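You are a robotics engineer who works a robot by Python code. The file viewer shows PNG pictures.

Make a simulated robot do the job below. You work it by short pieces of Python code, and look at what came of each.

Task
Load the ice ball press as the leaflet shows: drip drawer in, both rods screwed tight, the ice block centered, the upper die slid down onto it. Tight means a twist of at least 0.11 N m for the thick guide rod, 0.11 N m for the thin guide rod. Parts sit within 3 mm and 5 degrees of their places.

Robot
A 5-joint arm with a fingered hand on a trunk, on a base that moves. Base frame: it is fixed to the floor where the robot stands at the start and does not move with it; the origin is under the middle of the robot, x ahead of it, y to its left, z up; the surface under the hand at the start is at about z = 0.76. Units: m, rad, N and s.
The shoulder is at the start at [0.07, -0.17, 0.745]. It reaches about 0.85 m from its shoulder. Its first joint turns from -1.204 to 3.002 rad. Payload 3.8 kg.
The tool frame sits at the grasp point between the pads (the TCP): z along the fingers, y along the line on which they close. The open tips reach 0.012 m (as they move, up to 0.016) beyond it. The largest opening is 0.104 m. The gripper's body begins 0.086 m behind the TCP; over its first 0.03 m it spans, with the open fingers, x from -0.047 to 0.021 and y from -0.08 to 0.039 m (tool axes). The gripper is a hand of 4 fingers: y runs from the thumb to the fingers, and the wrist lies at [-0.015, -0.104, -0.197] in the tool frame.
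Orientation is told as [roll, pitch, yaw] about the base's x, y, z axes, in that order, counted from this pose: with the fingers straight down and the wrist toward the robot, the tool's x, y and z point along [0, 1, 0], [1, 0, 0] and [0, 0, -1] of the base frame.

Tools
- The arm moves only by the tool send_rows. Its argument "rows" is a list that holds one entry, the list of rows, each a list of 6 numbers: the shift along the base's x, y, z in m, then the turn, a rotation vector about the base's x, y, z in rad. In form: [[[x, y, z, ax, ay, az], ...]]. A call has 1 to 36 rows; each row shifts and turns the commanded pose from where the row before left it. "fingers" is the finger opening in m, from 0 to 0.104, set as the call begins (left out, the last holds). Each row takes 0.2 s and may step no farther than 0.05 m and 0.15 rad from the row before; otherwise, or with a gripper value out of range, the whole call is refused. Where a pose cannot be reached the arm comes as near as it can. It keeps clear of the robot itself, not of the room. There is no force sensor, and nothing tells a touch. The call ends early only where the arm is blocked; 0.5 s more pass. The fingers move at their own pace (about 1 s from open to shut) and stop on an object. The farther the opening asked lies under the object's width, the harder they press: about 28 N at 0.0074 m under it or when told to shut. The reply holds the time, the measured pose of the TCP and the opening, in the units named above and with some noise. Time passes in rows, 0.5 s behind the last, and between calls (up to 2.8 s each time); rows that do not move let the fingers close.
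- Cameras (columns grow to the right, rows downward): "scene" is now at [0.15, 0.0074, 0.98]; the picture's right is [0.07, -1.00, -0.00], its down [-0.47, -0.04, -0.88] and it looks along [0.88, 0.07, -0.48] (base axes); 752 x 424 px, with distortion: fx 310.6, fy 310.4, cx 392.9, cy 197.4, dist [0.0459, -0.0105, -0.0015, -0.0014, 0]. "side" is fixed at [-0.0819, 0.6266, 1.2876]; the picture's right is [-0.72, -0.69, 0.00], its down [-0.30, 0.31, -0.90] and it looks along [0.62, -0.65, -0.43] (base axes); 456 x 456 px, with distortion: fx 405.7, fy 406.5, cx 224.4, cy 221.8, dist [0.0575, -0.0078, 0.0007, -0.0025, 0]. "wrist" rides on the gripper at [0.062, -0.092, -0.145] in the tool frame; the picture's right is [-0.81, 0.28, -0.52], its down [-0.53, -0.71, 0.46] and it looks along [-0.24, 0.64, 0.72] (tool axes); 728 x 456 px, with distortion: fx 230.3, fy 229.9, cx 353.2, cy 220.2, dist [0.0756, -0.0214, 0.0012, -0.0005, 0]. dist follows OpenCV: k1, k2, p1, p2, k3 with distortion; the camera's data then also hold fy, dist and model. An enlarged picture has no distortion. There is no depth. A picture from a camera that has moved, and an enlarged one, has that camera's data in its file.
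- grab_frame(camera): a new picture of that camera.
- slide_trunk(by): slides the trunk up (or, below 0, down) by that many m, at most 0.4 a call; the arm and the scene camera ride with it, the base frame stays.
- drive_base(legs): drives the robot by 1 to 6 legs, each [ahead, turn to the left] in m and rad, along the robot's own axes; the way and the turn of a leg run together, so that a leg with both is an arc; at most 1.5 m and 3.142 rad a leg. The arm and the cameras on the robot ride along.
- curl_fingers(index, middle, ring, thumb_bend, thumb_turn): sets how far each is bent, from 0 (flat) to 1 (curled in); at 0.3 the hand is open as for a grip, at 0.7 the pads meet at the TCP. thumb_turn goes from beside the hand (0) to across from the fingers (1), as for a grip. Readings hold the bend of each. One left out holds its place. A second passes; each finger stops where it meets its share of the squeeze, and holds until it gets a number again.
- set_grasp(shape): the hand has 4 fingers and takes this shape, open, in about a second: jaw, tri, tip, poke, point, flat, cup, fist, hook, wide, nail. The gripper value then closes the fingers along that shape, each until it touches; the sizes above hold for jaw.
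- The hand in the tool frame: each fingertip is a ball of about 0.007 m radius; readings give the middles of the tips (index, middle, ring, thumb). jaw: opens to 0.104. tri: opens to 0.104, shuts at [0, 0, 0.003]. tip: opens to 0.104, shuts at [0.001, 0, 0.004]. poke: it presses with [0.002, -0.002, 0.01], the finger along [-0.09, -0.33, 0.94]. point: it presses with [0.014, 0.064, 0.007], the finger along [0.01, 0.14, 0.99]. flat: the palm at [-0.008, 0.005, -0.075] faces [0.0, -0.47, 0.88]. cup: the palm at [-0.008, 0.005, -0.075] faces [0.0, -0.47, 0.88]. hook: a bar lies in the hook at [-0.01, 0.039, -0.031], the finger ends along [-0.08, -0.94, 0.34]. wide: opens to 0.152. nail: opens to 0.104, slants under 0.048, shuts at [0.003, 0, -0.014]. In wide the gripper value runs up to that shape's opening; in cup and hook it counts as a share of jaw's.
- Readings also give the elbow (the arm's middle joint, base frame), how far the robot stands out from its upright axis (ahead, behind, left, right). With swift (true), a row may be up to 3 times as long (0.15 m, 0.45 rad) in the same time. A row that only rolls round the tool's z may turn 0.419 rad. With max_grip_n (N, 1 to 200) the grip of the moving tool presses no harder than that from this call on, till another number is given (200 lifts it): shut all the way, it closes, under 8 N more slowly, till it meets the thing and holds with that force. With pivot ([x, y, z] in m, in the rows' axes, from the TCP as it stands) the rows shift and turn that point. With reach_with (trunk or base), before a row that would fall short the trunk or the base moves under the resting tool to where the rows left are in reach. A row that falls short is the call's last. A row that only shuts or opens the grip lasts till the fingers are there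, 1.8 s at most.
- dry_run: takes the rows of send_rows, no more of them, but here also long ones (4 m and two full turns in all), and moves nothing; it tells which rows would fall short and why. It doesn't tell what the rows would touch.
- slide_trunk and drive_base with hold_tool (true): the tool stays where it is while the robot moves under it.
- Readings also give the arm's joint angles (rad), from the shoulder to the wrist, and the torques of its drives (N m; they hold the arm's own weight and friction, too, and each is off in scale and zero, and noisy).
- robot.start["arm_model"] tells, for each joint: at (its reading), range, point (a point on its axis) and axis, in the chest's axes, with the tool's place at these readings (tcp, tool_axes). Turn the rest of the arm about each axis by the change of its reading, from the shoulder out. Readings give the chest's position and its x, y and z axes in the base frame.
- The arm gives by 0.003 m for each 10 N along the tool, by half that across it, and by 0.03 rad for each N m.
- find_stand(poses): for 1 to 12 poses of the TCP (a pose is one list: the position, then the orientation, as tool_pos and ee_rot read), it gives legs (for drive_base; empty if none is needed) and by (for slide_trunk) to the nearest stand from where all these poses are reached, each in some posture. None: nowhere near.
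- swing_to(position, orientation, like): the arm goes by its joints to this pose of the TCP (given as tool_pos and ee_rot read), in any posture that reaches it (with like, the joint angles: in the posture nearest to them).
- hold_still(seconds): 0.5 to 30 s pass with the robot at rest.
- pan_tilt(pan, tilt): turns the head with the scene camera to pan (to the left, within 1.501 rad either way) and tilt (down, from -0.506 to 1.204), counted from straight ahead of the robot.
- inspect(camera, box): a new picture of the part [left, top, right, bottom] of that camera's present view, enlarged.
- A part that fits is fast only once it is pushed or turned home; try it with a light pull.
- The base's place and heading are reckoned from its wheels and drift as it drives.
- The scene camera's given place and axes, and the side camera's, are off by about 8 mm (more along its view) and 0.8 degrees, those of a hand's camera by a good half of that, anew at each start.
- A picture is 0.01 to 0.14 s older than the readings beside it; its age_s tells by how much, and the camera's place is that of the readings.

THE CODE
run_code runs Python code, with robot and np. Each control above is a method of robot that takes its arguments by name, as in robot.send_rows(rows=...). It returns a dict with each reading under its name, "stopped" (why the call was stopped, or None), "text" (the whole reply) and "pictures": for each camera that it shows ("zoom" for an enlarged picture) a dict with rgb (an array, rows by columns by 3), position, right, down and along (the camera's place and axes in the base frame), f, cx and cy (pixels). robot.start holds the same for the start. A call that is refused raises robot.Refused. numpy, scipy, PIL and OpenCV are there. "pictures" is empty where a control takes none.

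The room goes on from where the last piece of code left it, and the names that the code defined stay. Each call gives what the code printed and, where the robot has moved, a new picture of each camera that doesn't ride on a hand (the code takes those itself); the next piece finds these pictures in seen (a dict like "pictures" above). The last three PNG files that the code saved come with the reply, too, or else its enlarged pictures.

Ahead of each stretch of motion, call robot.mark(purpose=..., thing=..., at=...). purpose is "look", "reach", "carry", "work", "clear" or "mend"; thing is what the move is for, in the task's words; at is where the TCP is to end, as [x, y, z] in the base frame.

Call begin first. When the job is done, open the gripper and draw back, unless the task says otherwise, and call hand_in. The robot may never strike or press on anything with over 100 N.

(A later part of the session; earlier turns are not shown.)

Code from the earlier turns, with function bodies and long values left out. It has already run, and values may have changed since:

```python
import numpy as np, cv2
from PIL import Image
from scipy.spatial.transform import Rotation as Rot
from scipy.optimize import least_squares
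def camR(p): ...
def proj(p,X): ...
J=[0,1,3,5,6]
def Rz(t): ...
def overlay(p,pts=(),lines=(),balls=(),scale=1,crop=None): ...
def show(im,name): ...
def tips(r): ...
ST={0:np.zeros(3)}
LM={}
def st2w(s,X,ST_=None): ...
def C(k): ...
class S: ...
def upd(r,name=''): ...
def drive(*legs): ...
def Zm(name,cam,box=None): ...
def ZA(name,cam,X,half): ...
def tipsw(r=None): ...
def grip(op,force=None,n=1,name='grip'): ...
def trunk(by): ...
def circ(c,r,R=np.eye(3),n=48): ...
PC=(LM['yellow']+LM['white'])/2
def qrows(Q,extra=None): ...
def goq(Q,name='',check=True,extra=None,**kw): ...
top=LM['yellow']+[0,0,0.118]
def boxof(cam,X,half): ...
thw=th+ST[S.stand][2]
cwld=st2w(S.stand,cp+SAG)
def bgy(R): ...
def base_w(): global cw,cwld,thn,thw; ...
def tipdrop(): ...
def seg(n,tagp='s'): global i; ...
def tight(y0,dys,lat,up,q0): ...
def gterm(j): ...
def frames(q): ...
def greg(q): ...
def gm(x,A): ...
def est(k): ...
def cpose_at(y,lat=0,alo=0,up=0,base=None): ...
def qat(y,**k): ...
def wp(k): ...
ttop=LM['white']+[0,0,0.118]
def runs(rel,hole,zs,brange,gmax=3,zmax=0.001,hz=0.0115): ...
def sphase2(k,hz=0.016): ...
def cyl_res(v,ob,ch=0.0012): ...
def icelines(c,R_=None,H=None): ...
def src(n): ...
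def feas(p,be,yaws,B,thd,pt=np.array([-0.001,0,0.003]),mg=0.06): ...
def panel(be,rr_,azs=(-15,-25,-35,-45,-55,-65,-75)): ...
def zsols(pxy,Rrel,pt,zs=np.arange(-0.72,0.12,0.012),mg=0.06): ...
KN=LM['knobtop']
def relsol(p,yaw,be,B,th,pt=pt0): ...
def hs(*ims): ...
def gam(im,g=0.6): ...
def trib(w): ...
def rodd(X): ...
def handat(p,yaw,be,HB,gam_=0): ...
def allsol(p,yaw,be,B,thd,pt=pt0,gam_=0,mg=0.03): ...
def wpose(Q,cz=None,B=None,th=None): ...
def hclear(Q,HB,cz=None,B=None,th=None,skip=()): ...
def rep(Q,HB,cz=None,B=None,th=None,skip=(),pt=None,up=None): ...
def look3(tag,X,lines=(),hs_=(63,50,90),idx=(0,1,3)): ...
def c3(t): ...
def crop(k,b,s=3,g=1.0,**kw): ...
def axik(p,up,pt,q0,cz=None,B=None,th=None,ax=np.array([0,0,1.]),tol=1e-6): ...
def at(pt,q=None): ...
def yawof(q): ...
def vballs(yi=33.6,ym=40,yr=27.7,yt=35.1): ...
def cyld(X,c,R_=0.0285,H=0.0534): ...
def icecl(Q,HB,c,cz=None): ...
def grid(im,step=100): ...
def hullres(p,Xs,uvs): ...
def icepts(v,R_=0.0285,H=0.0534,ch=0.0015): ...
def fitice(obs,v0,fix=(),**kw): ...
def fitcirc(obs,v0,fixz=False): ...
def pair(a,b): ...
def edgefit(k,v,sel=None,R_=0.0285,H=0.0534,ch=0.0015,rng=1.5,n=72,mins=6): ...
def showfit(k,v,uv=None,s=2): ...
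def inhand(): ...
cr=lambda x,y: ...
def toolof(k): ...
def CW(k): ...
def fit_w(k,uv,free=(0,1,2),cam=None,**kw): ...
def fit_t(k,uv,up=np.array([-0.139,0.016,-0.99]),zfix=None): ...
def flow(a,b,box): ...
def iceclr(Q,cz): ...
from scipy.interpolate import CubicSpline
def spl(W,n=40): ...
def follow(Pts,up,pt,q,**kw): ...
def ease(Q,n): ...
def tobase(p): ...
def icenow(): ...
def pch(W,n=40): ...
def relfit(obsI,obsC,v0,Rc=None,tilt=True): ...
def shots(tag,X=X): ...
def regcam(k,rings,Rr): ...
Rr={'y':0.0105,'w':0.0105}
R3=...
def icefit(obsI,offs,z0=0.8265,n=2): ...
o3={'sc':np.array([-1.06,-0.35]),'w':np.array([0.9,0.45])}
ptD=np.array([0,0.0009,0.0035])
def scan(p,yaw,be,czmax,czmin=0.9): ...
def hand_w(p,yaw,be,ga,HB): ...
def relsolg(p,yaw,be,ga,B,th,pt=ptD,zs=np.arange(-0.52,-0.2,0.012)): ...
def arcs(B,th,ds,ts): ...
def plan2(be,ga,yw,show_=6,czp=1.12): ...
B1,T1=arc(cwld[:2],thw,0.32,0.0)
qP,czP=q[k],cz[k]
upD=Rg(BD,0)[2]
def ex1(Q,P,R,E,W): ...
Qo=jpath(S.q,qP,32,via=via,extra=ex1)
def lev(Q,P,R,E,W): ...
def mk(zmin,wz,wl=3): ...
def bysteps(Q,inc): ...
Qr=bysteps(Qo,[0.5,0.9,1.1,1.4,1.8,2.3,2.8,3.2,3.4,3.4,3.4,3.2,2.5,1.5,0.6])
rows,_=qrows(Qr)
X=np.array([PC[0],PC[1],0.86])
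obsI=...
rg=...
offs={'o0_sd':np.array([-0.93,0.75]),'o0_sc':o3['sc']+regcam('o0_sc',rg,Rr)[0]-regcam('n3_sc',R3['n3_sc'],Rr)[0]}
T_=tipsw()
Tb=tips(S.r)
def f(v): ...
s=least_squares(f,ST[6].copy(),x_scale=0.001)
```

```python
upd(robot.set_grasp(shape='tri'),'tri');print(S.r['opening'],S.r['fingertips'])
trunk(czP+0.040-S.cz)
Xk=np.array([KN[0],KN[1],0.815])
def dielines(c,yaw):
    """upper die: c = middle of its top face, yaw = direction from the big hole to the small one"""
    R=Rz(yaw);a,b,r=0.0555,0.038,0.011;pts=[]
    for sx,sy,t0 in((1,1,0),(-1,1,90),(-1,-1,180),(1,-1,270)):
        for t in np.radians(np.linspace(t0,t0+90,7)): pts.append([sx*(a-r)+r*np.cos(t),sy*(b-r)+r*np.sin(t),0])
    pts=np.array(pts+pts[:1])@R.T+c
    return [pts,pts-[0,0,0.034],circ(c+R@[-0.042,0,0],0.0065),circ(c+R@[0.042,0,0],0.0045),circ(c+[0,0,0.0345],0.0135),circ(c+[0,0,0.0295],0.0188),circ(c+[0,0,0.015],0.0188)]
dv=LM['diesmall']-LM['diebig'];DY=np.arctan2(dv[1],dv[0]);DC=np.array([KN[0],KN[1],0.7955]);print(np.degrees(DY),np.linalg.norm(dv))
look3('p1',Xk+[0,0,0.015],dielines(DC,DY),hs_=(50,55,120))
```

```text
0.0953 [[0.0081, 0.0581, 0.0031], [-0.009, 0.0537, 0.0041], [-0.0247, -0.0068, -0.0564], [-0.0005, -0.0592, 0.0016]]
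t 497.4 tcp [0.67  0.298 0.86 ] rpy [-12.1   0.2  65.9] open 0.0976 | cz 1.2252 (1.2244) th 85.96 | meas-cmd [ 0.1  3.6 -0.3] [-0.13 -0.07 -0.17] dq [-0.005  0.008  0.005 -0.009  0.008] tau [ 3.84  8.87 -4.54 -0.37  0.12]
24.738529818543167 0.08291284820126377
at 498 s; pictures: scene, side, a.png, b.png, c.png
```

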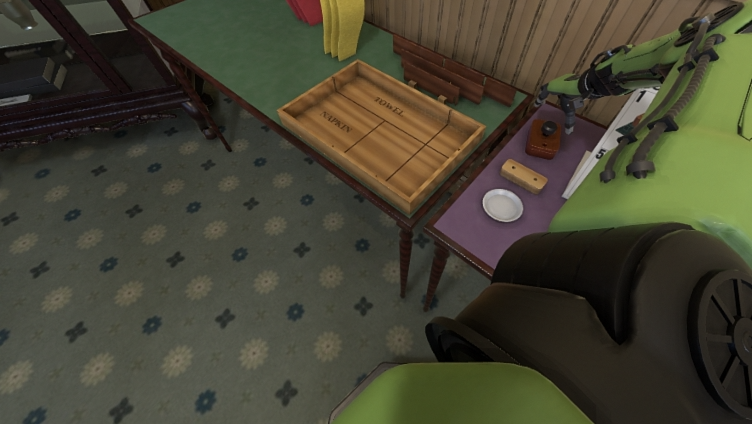

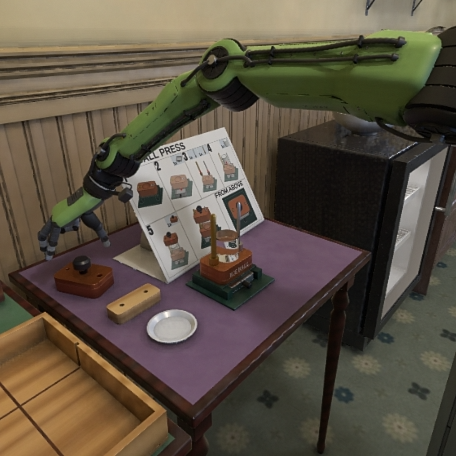

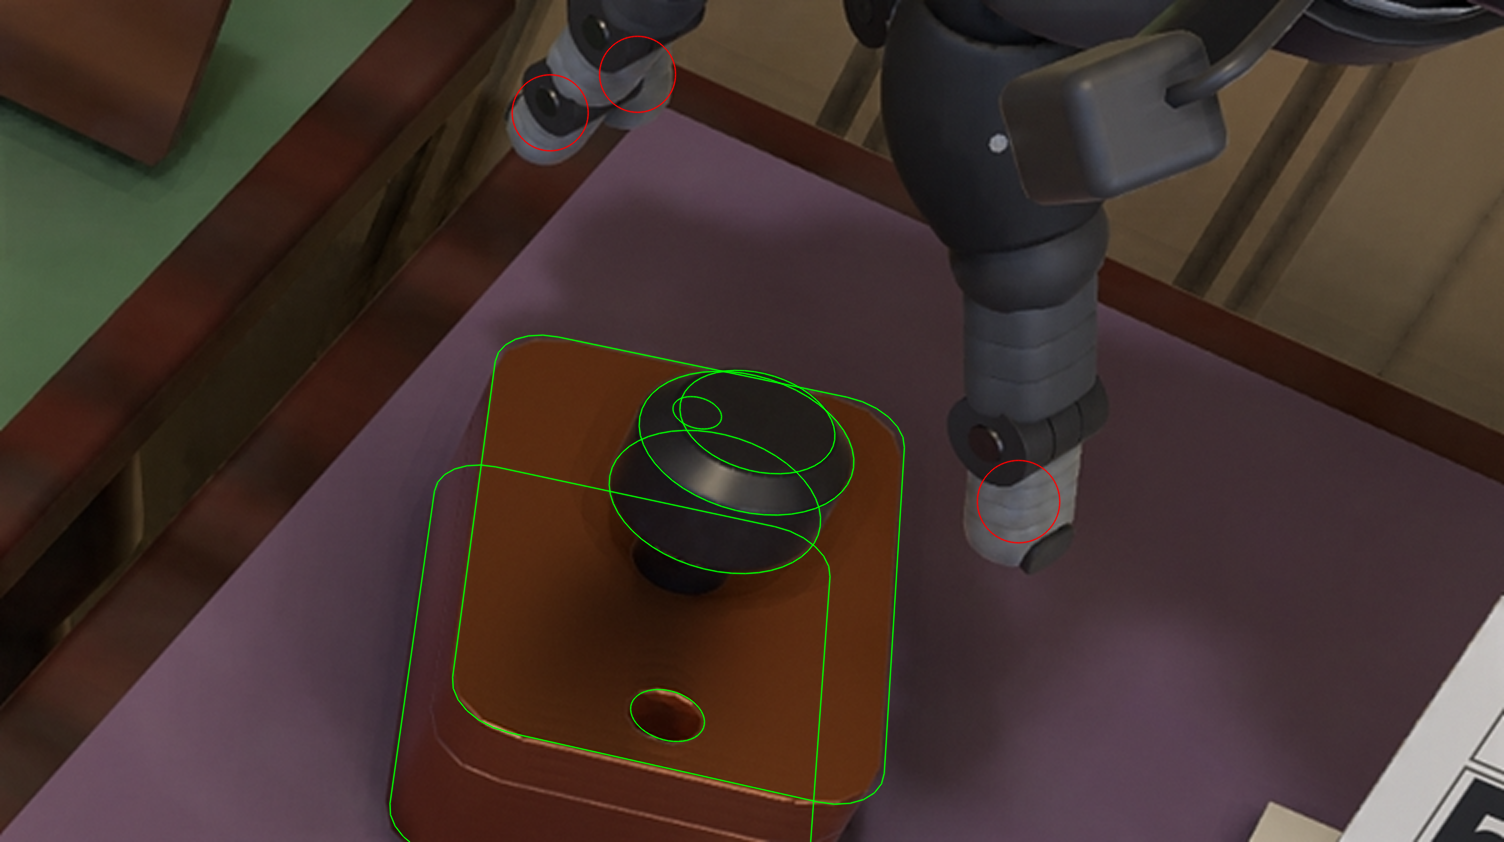

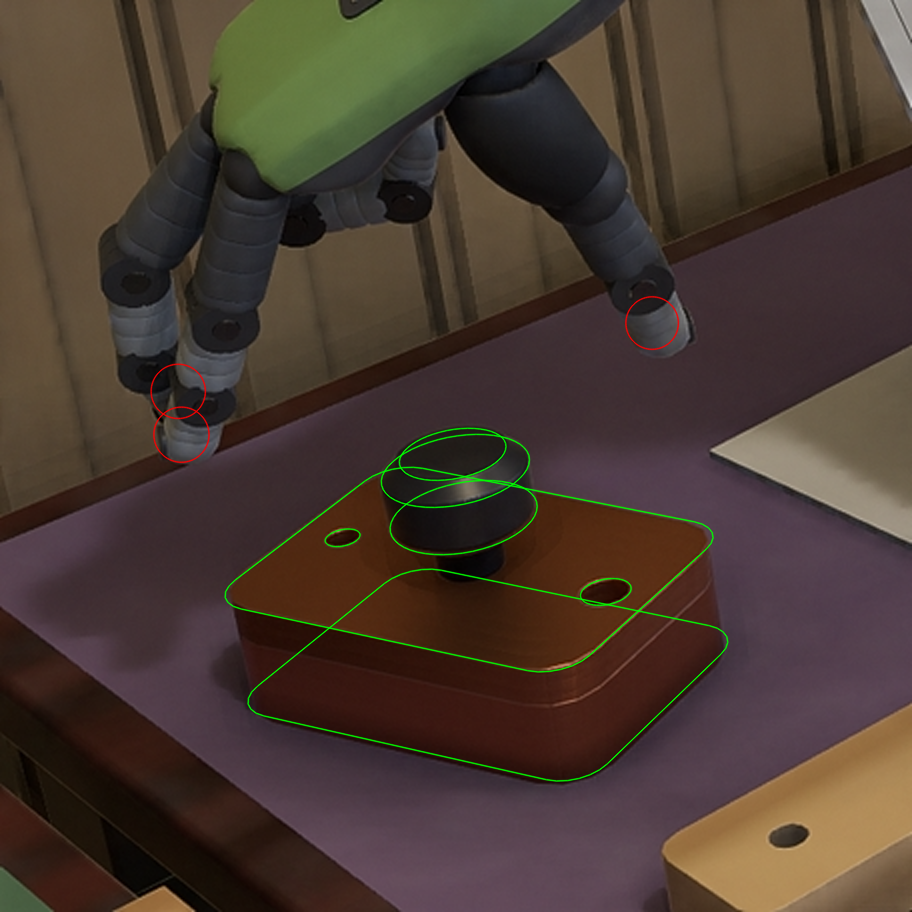

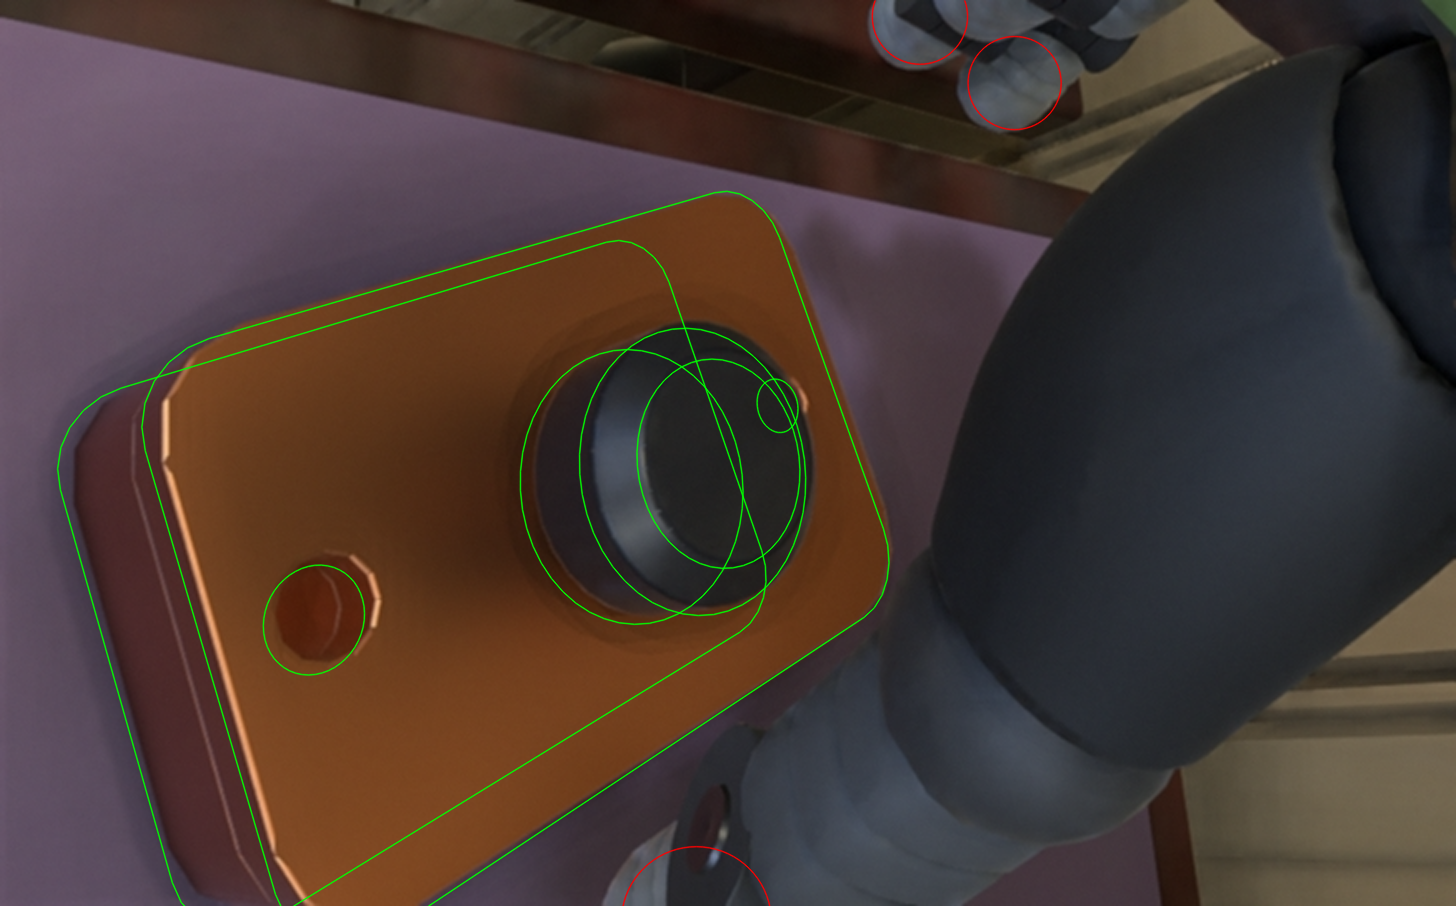

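```python
from scipy.ndimage import map_coordinates,gaussian_filter
def edgepts(p,Xs,Ns,chan,w=8,sgn=-1,minstr=3):
    """for 3D points Xs with outward 3D normals Ns, the strongest step of chan along the projected normal"""
    U=proj(p,Xs);V=proj(p,Xs+Ns*1e-3)-U;T=np.gradient(U,axis=0);T/=np.linalg.norm(T,axis=1)[:,None];N=np.c_[T[:,1],-T[:,0]];N*=np.sign((N*V).sum(1))[:,None]
    s=np.arange(-w,w+0.01,0.25);out=[];H,W=chan.shape
    for u,n in zip(U,N):
        P_=u+s[:,None]*n
        if P_.min()<1 or P_[:,0].max()>W-2 or P_[:,1].max()>H-2: continue
        v=map_coordinates(chan,[P_[:,1],P_[:,0]],order=1);g=sgn*np.gradient(v)*4;k=np.argmax(g)
        if g[k]<minstr or k<3 or k>len(s)-4: continue
        m=slice(max(0,k-5),k+6);wg=np.maximum(g[m]-0.5*g[k],0);out.append(u+n*(s[m]*wg).sum()/wg.sum())
    return np.array(out).reshape(-1,2)
def chroma(p): a=p['rgb'].astype(np.float32);return gaussian_filter(a[...,0]-a[...,2],0.8)
def seg3(a,b,n=12): return np.array(a)+np.linspace(0,1,n)[:,None]*(np.array(b)-np.array(a))
def polyd(U,uv):
    a,b=U[:-1],U[1:];d=b-a;t=np.clip(((uv[:,None]-a)*d).sum(-1)/(d*d).sum(-1),0,1);e=uv[:,None]-(a+t[...,None]*d);k=np.linalg.norm(e,axis=-1).argmin(1);i=np.arange(len(uv))
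    return np.sign(d[k,0]*e[i,k,1]-d[k,1]*e[i,k,0])*np.linalg.norm(e[i,k],axis=-1)
DIM=dict(a=0.0555,b=0.038,rk=0.0188)
def diecurves(D=DIM):
    a,b,rk=D['a'],D['b'],D['rk']
    return {'L+':seg3([-a+.013,b,-.0005],[a-.013,b,-.0005]),'L-':seg3([-a+.013,-b,-.0005],[a-.013,-b,-.0005]),'S+':seg3([a,-b+.013,-.0005],[a,b-.013,-.0005]),'S-':seg3([-a,-b+.013,-.0005],[-a,b-.013,-.0005]),
      'big':circ(np.array([-0.0418,0,0]),0.0068),'small':circ(np.array([0.0418,0,0]),0.0048),'ktop':circ(np.array([0,0,0.0345]),0.0135),'kup':circ(np.array([0,0,0.0295]),rk),'klo':circ(np.array([0,0,0.015]),rk)}
def dposeR(v): return Rot.from_rotvec([v[4],v[5],0]).as_matrix()@Rz(v[3])
def diefit(obs,v0,free=(0,1,2,3),D=DIM,show_=None):
    cv_=diecurves(D);v0=np.array(v0,float);fr=list(free);st=np.array([1e-4]*3+[2e-3]*3)[fr]
    def f(x):
        v=v0.copy();v[fr]=x;R=dposeR(v);r=[]
        for p,ob in obs:
            mm=1000*((v[:3]-p['position'])@camR(p)[:,2])/p['f']
            for n,uv in ob.items():
                if not len(uv): continue
                if n=='knob': r.append(hullres(p,np.vstack([cv_['ktop'],cv_['kup'],cv_['klo']])@R.T+v[:3],uv))
                else: r.append(polyd(proj(p,cv_[n]@R.T+v[:3]),np.array(uv,float))*mm)
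        return np.concatenate(r)
    s=least_squares(f,v0[fr],x_scale=st*10,jac=lambda x:np.stack([(f(x+d)-f(x-d))/(2*abs(d).sum()) for d in np.diag(st)],1),loss='soft_l1',f_scale=0.3)
    v=v0.copy();v[fr]=s.x;print('die',(v[:3]*1e3).round(2),np.degrees(v[3:]).round(2),'rms %.2f'%s.fun.std(),len(s.fun));return v
def dieshow(p,v,ob,name,sc=2):
    R=dposeR(v);im=overlay(p,scale=sc,lines=[c@R.T+v[:3] for c in diecurves().values()]);show(im,name)
    im=np.array(Image.open(name).convert('RGB'))
    for uv in ob.values():
        for u in np.array(uv).reshape(-1,2)*sc: cv2.circle(im,(int(u[0]+0.5*sc),int(u[1]+0.5*sc)),2,(255,0,0),-1)
    Image.fromarray(im).save(name)
def dieedges(p,v,names,w=8,kn=(0,360)):
    R=dposeR(v);cv_=diecurves();ch=chroma(p);ob={};nn={'L+':[0,1,0],'L-':[0,-1,0],'S+':[1,0,0],'S-':[-1,0,0]}
    for n in names:
        if n in nn: ob[n]=edgepts(p,cv_[n]@R.T+v[:3],np.tile(R@nn[n],(12,1)),ch,w)
    return ob
p=CW('p1_w');v0=np.r_[DC+[0.001,0.001,0.002],DY,0,0]
ob=dieedges(p,v0,['L+','L-','S+'],w=7)
ob['S-']=np.array([(180,505),(205,600),(235,710),(265,820)])/2
ob['knob']=np.array([(537,470),(548,415),(580,370),(630,337),(690,321),(745,335),(812,450),(808,520),(775,578),(715,606),(640,612),(585,590),(550,540)])/2
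ob['big']=np.array([(275,610),(290,574),(325,552),(362,560),(381,598),(372,636),(335,661),(295,654)])/2
v=diefit([(p,ob)],v0);v6=diefit([(p,ob)],v,free=range(6));dieshow(p,v,ob,'a.png')
P,R=toolof('p1_w');print('grasp point in tool',((v[:3]+[0,0,0.022]-P)@R*1e3).round(2),'hand',P+R@ptD,at(ptD),'v6',((v6[:3]+dposeR(v6)@[0,0,0.022]-P)@R*1e3).round(2))
```

```text
die [684.19 279.07 796.74] [24.29  0.    0.  ] rms 0.38 60
die [684.25 279.08 796.64] [24.29 -0.01 -0.11] rms 0.38 60
grasp point in tool [ 4.65 -1.5  41.62] hand [0.682 0.283 0.857] [0.682 0.281 0.856] v6 [ 4.67 -1.48 41.72]
at 498 s; pictures: a.png
```

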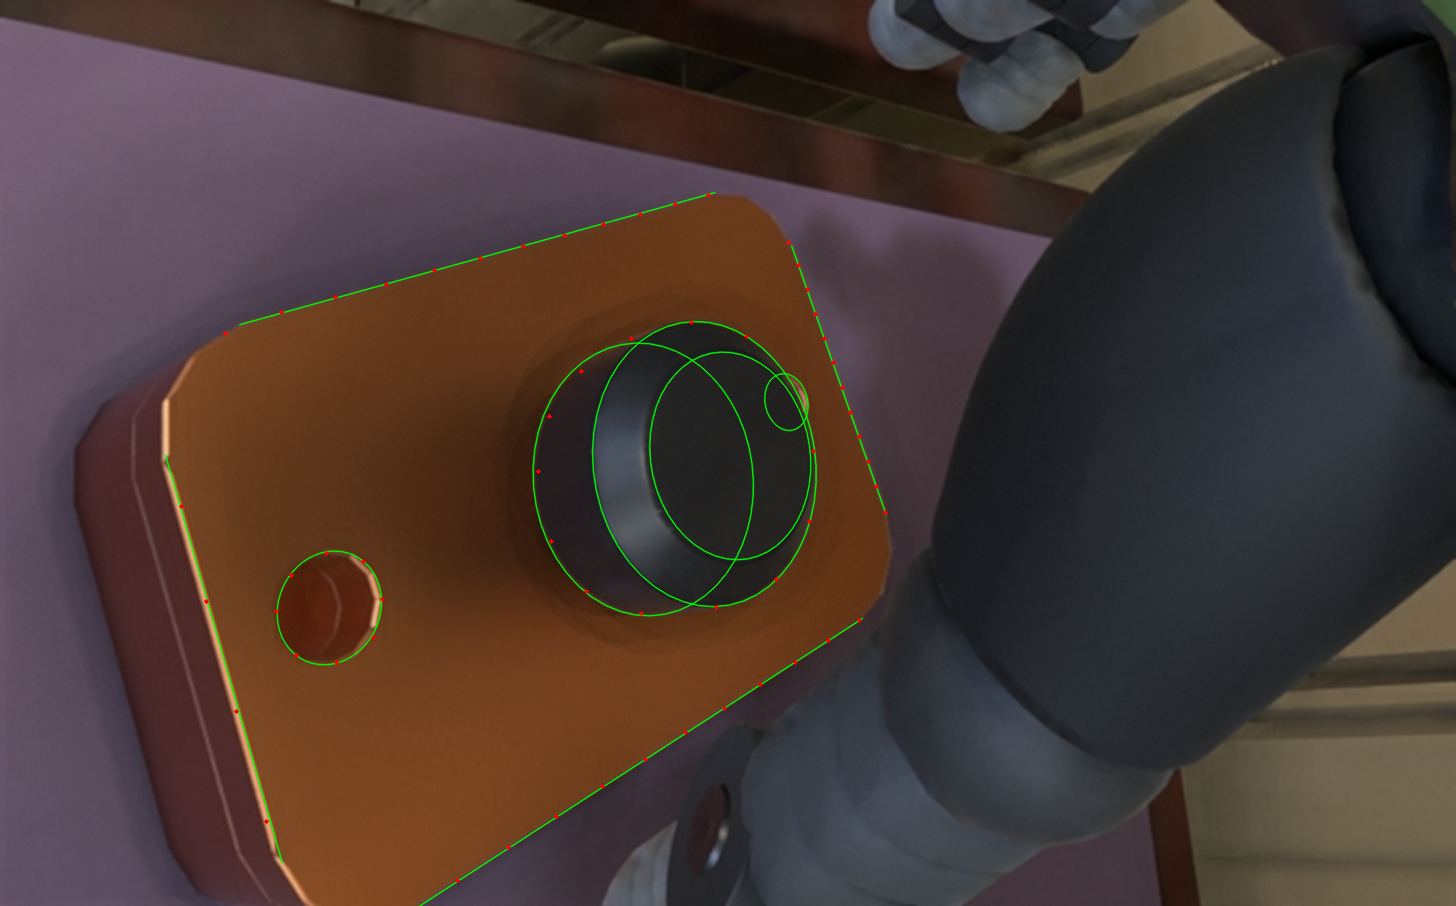

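```python
d=v[:3]+[0,0,0.022]-(P+R@ptD);print(d*1e3)
q1=axik(at(ptD)+[d[0],d[1],0],upD,ptD,S.q);print(q1,yawof(q1))
goq(np.array([S.q,(S.q+q1)/2,q1]),'over knob',fingers=0.058,max_grip_n=200.)
trunk(float(d[2]))
look3('p2',Xk+[0,0,0.01],dielines(DC,DY),hs_=(50,50,120))
print(S.r['fingertips'])
```

```text
[  2.059  -3.791 -38.235]
[-1.027  1.653  0.857  0.341  1.829] 64.64252670388561
t 500.9 tcp [0.671 0.294 0.859] rpy [-12.1   0.2  65.9] open 0.0634 | cz 1.2252 (1.2244) th 85.96 | meas-cmd [-0.6  3.1 -1.3] [-0.27 -0.04  0.15] dq [-0.006  0.009  0.003 -0.004  0.004] tau [ 3.22  9.24 -4.4  -0.26  0.09]
t 502.0 tcp [0.671 0.292 0.824] rpy [-12.1   0.2  65.9] open 0.057 | cz 1.1870 (1.1861) th 85.96 | meas-cmd [-0.7  1.7  1.1] [-0.27 -0.04  0.15] dq [-0.006  0.009 -0.002  0.001  0.004] tau [ 3.24  8.88 -4.3  -0.38  0.05]
[[0.0079, 0.0361, 0.004], [-0.0091, 0.0357, 0.0042], [-0.0252, -0.0071, -0.0547], [0.0, -0.0369, 0.0028]]
at 502 s; pictures: scene, side, a.png, b.png, c.png
```

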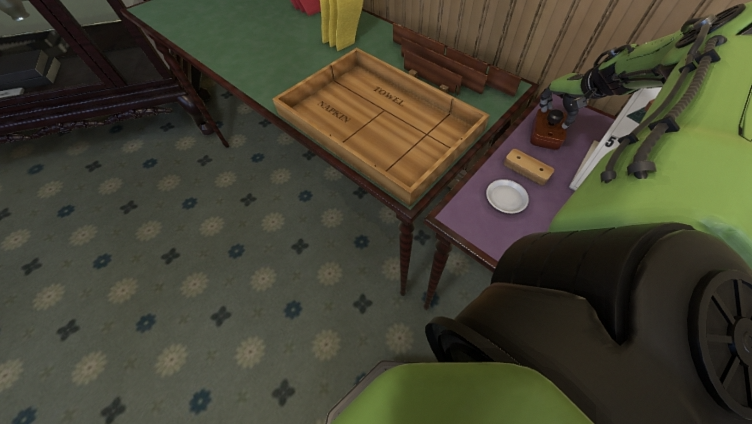

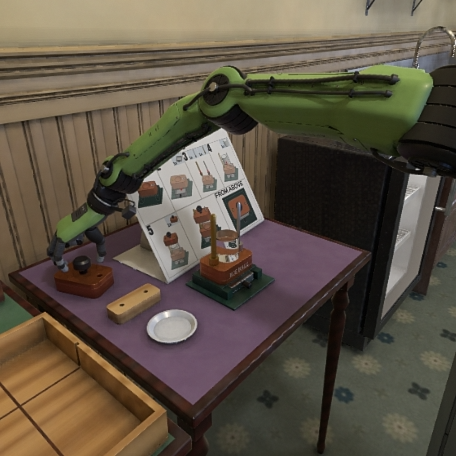

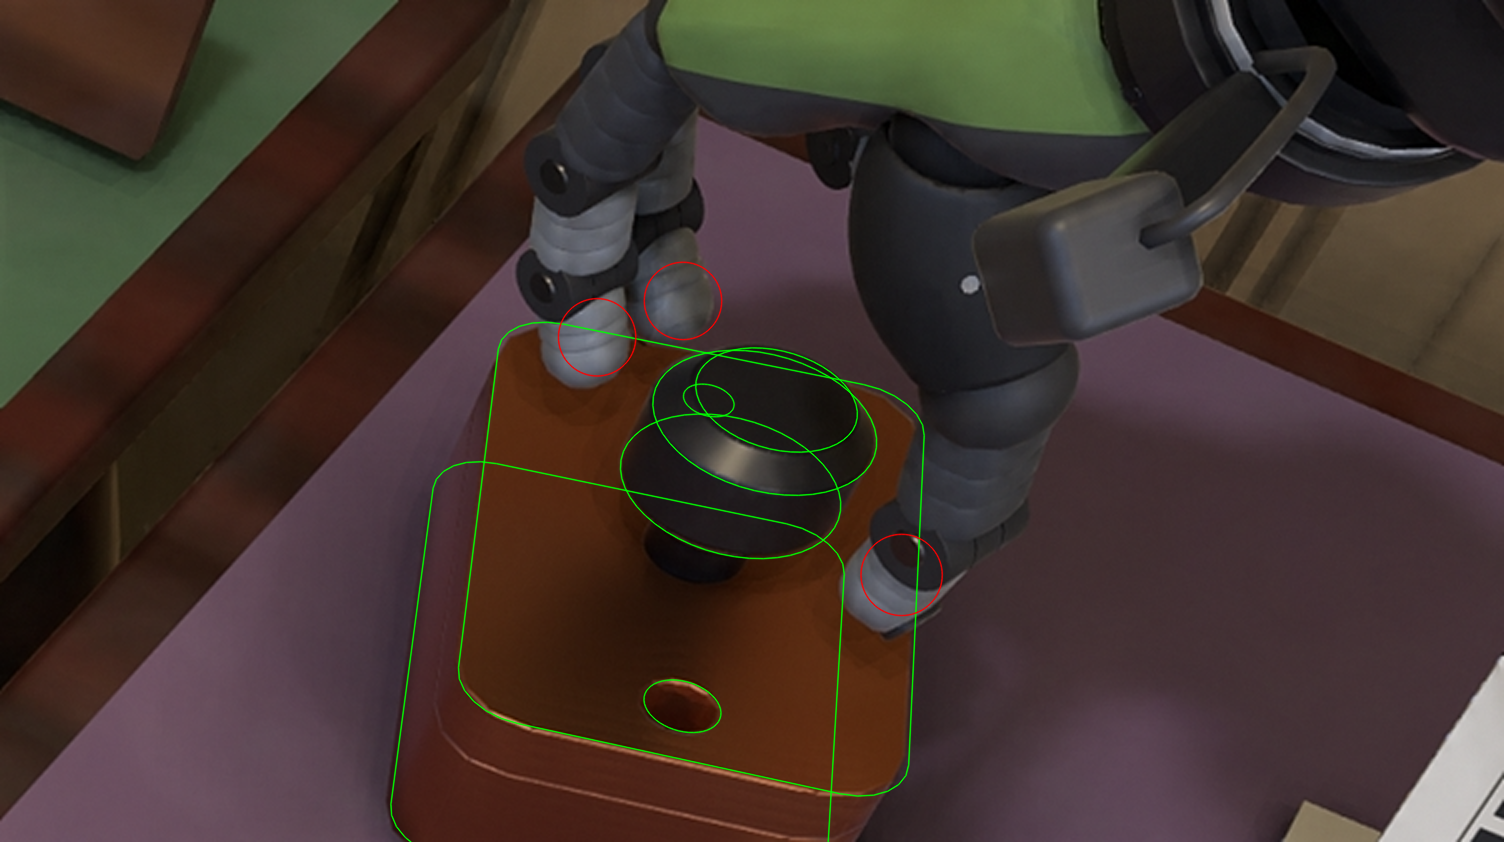

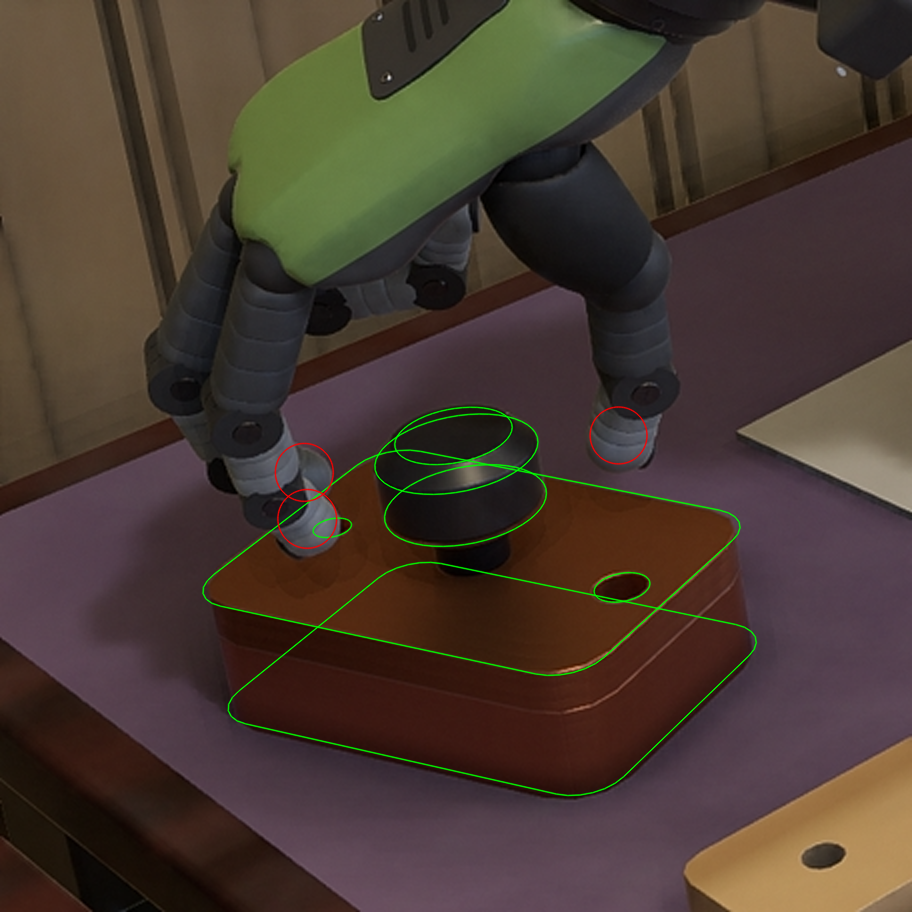

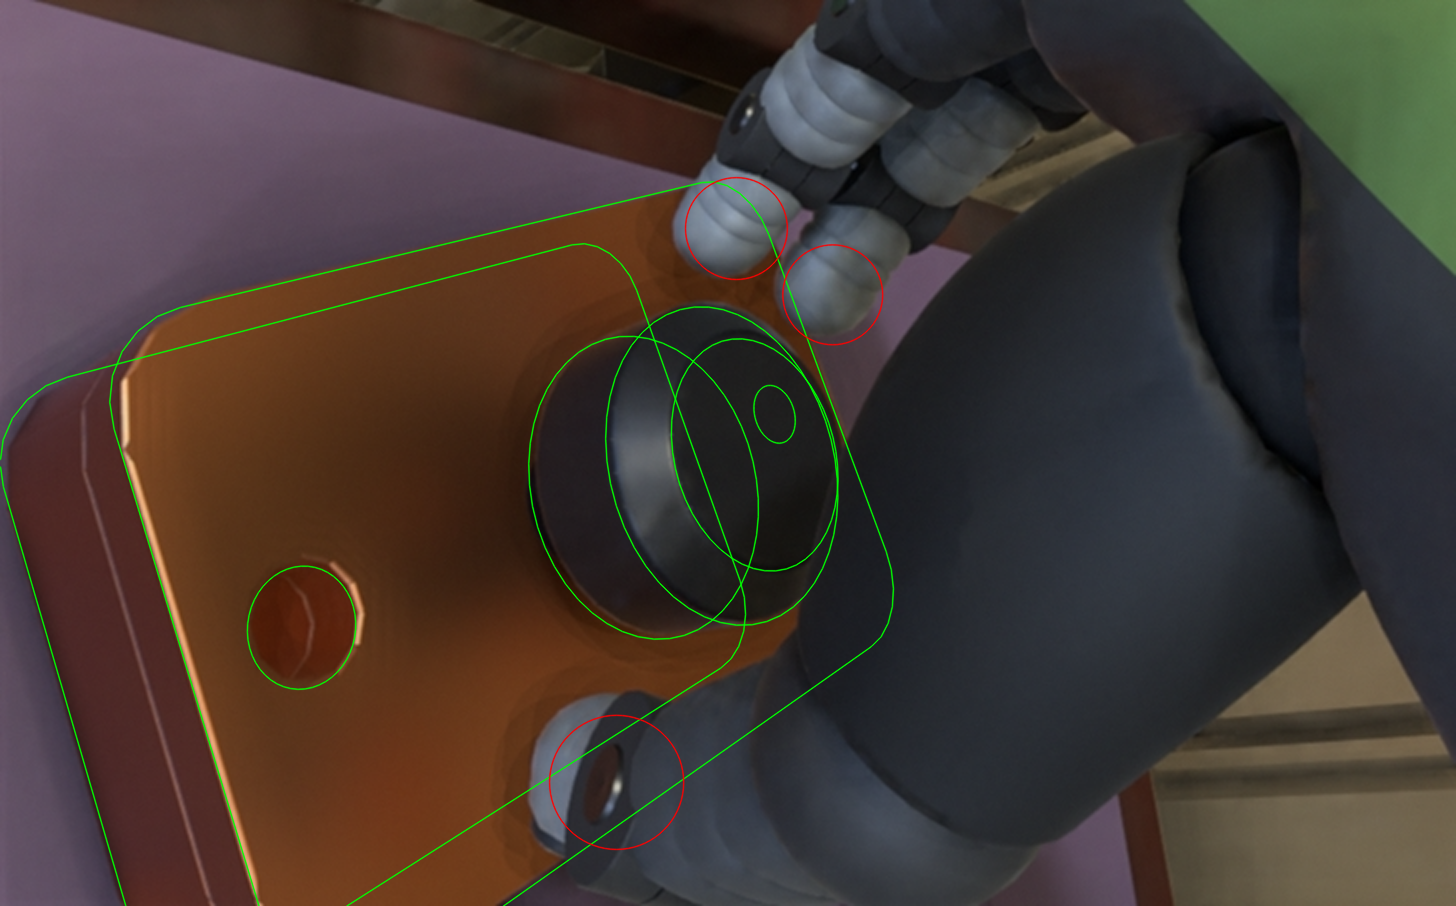

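```python
p=CW('p2_w');v0=np.r_[DC+[0.001,0.001,0.002],DY,0,0]
ob={}
ob['L+']=np.array([(200,303),(350,267),(500,231),(650,196)])/2
ob=dieedges(p,v0,['L+'],w=7);ob['L+']=ob['L+'][ob['L+'][:,0]<330]
ob['S-']=np.array([(143,500),(170,595),(205,715),(240,835)])/2
ob['knob']=np.array([(533,470),(540,415),(572,360),(625,325),(695,302),(750,318),(800,370),(835,450),(825,560),(785,612),(720,630),(660,635),(595,608),(550,545)])/2
ob['big']=np.array([(249,625),(262,582),(300,556),(340,567),(363,612),(353,660),(315,685),(270,675)])/2
v=diefit([(p,ob)],v0);dieshow(p,v,ob,'a.png')
P,R=toolof('p2_w');print('grasp point in tool',((v[:3]+[0,0,0.022]-P)@R*1e3).round(2),'d',(v[:3]+[0,0,0.022]-(P+R@ptD))*1e3)
```

```text
die [682.35 277.22 796.89] [24.2  0.   0. ] rms 0.21 36
grasp point in tool [1.13 0.8  4.47] d [-0.865  0.288 -1.184]
at 502 s; pictures: a.png
```

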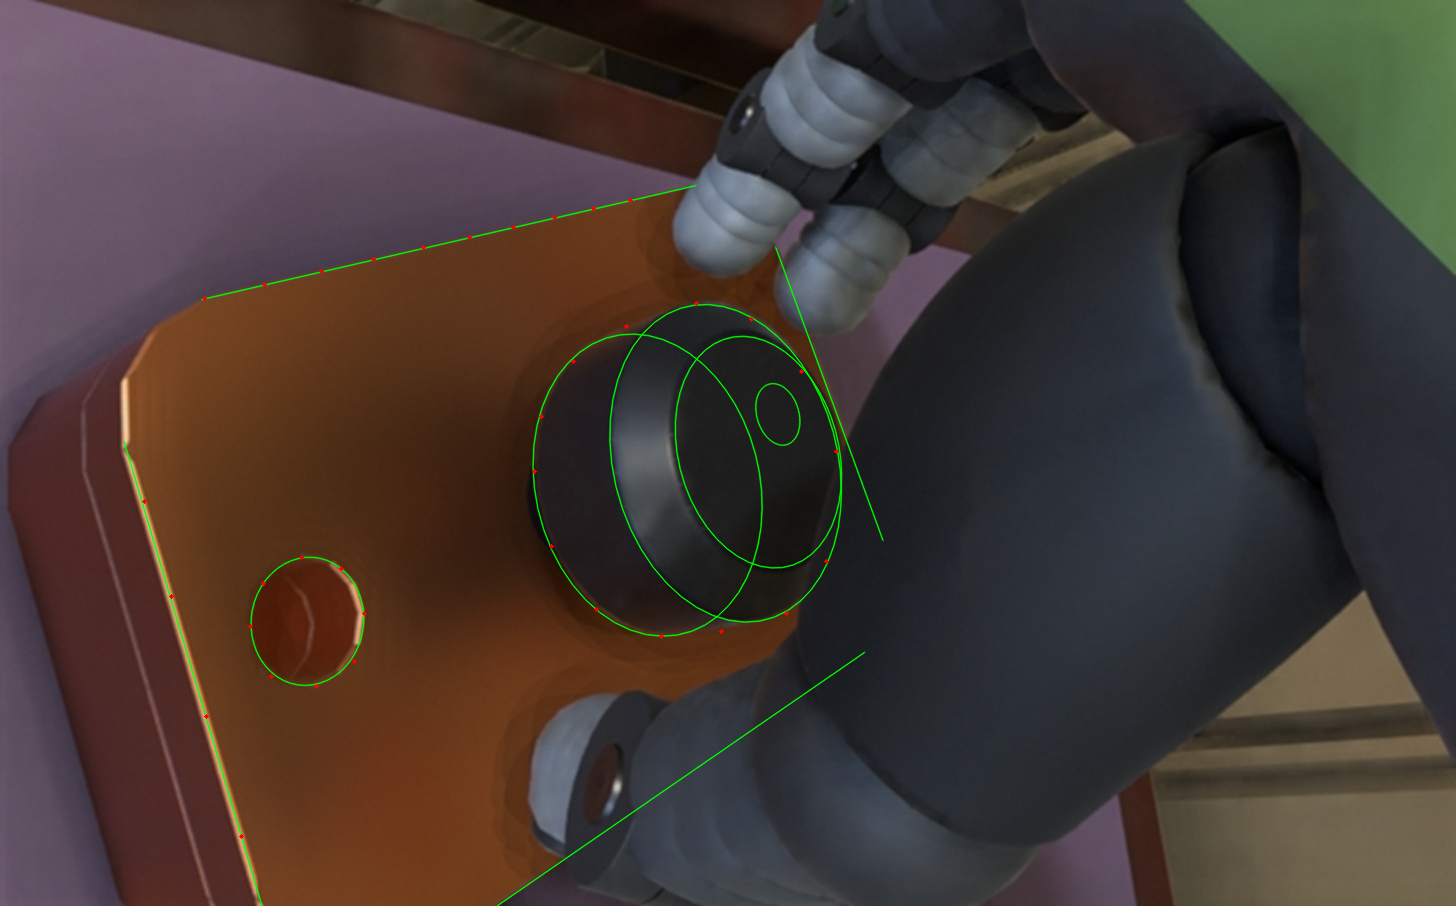

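```python
bwD=boxof('wrist',Xk,130) if False else [150,130,500,349.23]
Zm('p3a_w','wrist',bwD);ZA('p3a_sd','side',Xk,45)
tau0=np.array(S.r['joint torques'])[J]
grip(0,27,name='grip knob')
Zm('p3b_w','wrist',bwD);ZA('p3b_sd','side',Xk,45)
show(hs(crop('p3a_w',(0,0,520,456),1.8),crop('p3b_w',(0,0,520,456),1.8)) if False else hs(crop('p3a_w',(40,0,520,456),2),crop('p3b_w',(40,0,520,456),2)),'a.png')
show(hs(crop('p3a_sd',(0,0,456,456),2),crop('p3b_sd',(0,0,456,456),2)),'b.png')
```

```text
t 503.5 tcp [0.672 0.292 0.822] rpy [-12.2   0.2  65.5] open 0.0313 | cz 1.1870 (1.1861) th 85.96 | meas-cmd [ 0.6  2.1 -0.6] [-0.24 -0.11 -0.31] dq [-0.01   0.01   0.002 -0.008  0.014] tau [ 3.25  8.26 -4.47  0.03  0.08]
   tips [[0.0082, 0.0219, 0.0044], [-0.009, 0.02, 0.003], [-0.0253, -0.0068, -0.0582], [-0.0005, -0.0246, 0.0039]] [0.58, 0.59, 0.97, 0.57, 1.0]
at 503 s; pictures: scene, side, a.png, b.png
```

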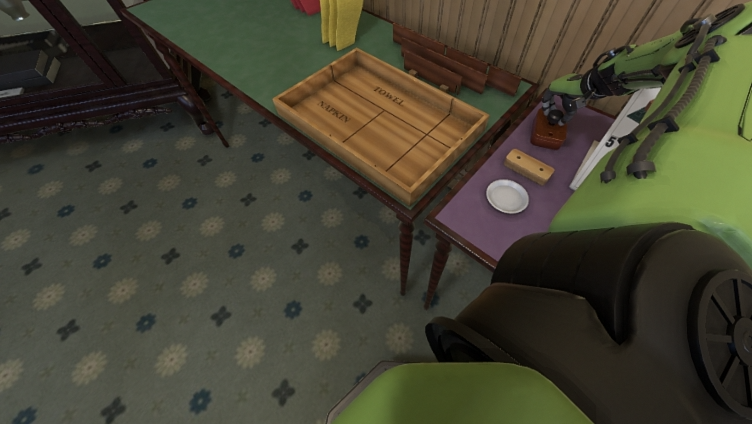

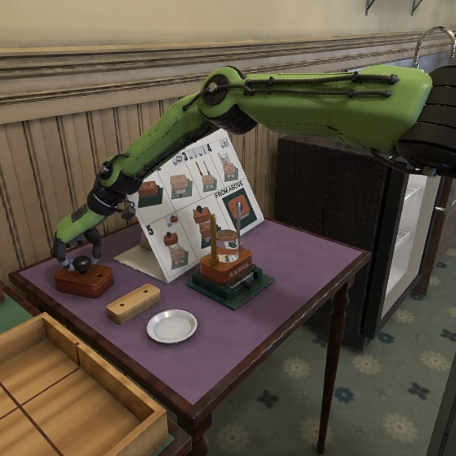

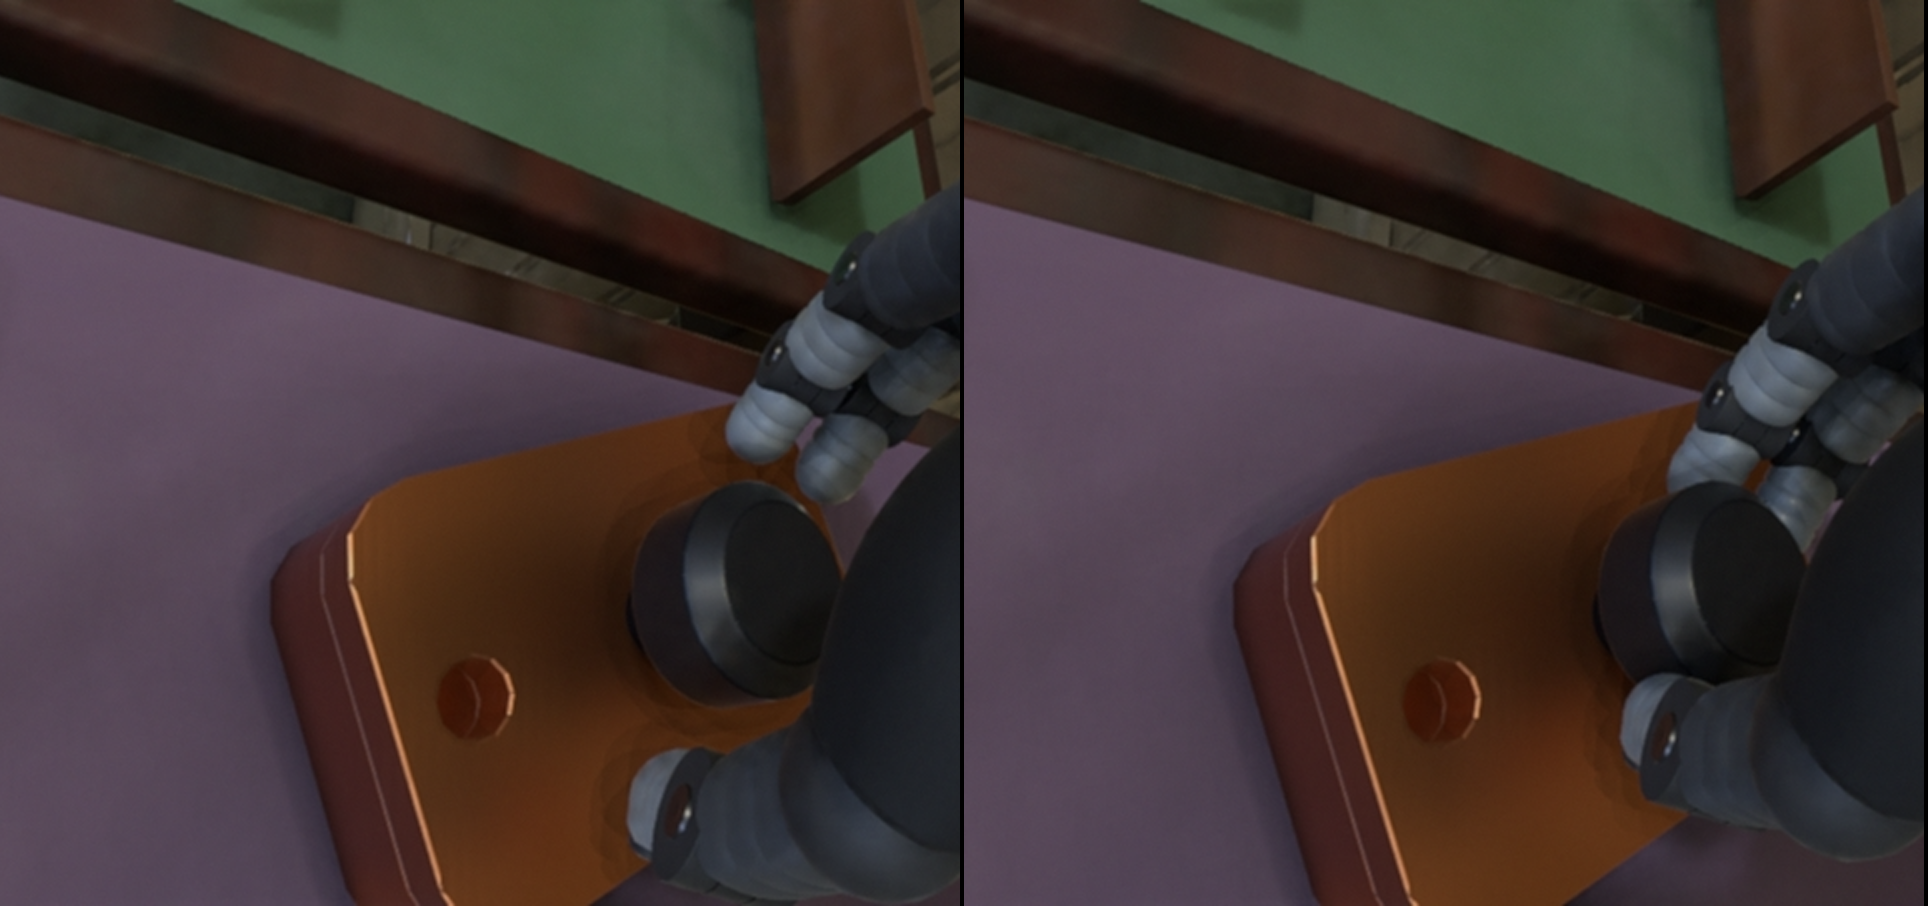

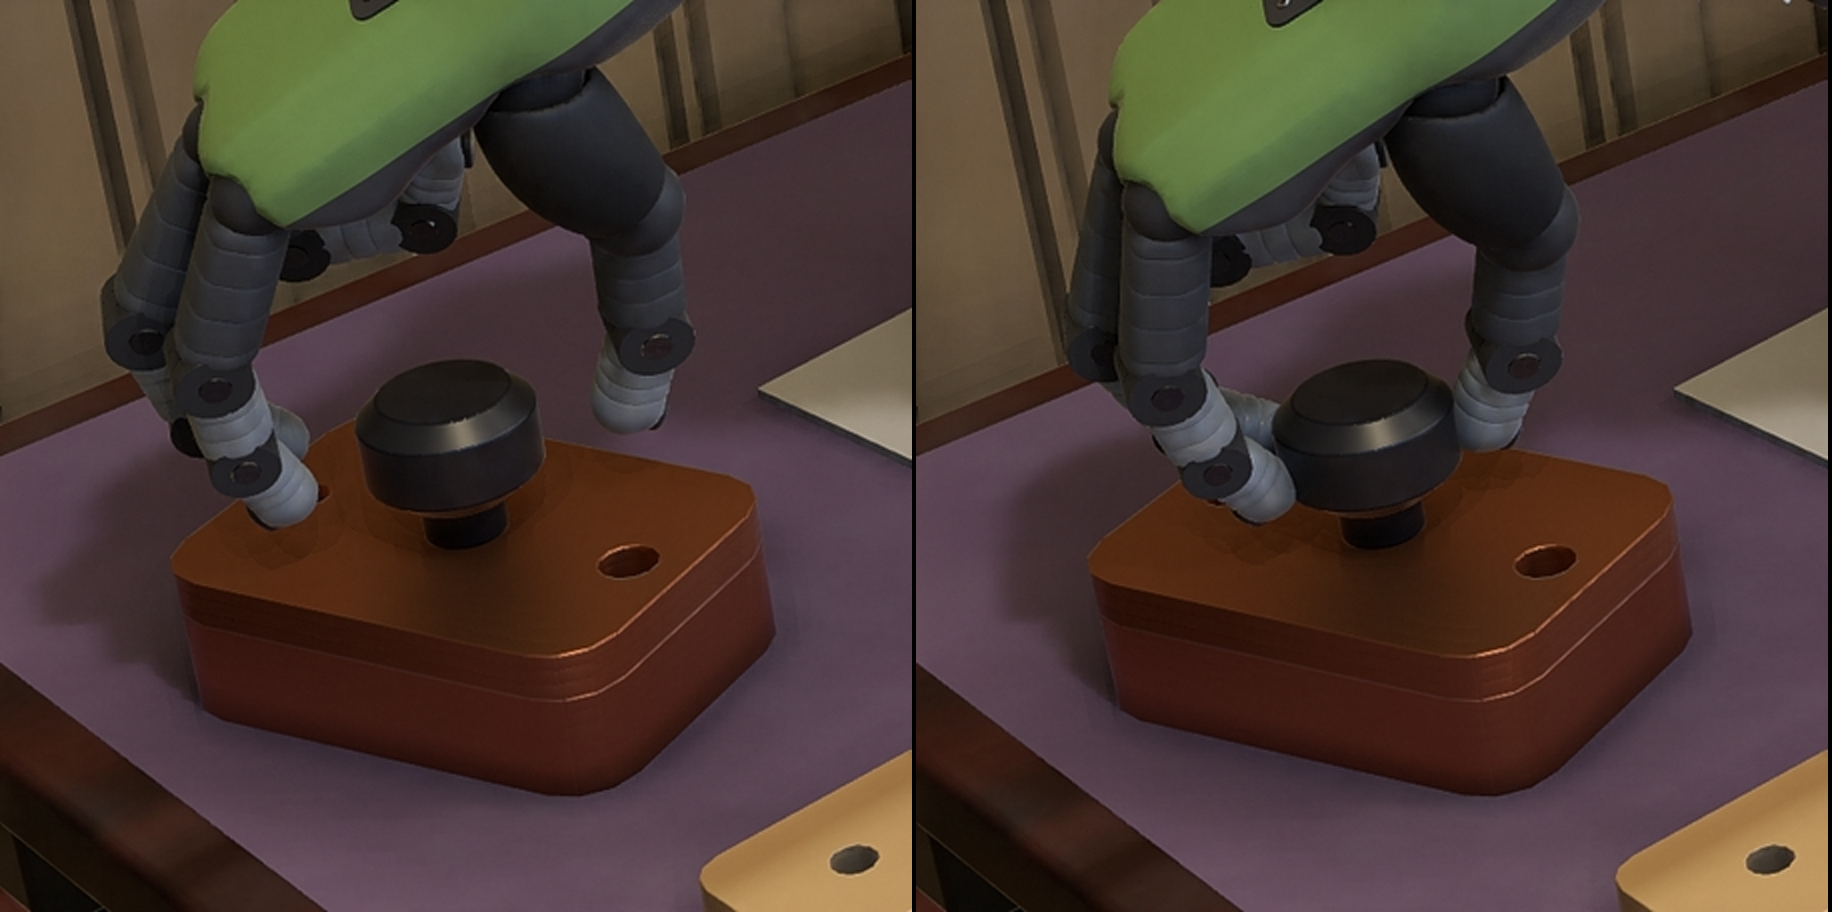

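```python
robot.mark(purpose='carry',thing='upper die',at=tobase([PC[0],PC[1],0.94]))
trunk(0.010)
Zm('p3c_w','wrist',bwD);ZA('p3c_sd','side',Xk,45)
show(hs(crop('p3b_w',(40,0,520,456),2),crop('p3c_w',(40,0,520,456),2)),'a.png')
show(hs(crop('p3b_sd',(0,0,456,456),2),crop('p3c_sd',(0,0,456,456),2)),'b.png')
def jacz(q,pt=ptD):
    return np.array([(at(pt,q+d)-at(pt,q-d))/2e-4 for d in np.eye(5)*1e-4])
print(jacz(S.q)[:,2],np.array(S.r['joint torques'])[J]-tau0,S.r['fingertips'])
```

```text
t 504.4 tcp [0.673 0.292 0.831] rpy [-12.1   0.3  65.5] open 0.026 | cz 1.1970 (1.1997) th 85.96 | meas-cmd [ 0.7  1.2 -1.3] [-0.3   0.04 -0.31] dq [-0.008  0.009  0.007 -0.013  0.012] tau [ 4.3  10.54 -5.84 -0.72  0.12]
[ 0.244  0.314 -0.246 -0.06   0.001] [ 1.06  1.66 -1.54 -0.34  0.07] [[0.0079, 0.0213, 0.0049], [-0.0099, 0.0203, 0.0039], [-0.0251, -0.0055, -0.0642], [-0.0005, -0.0246, 0.0039]]
at 504 s; pictures: scene, side, a.png, b.png
```

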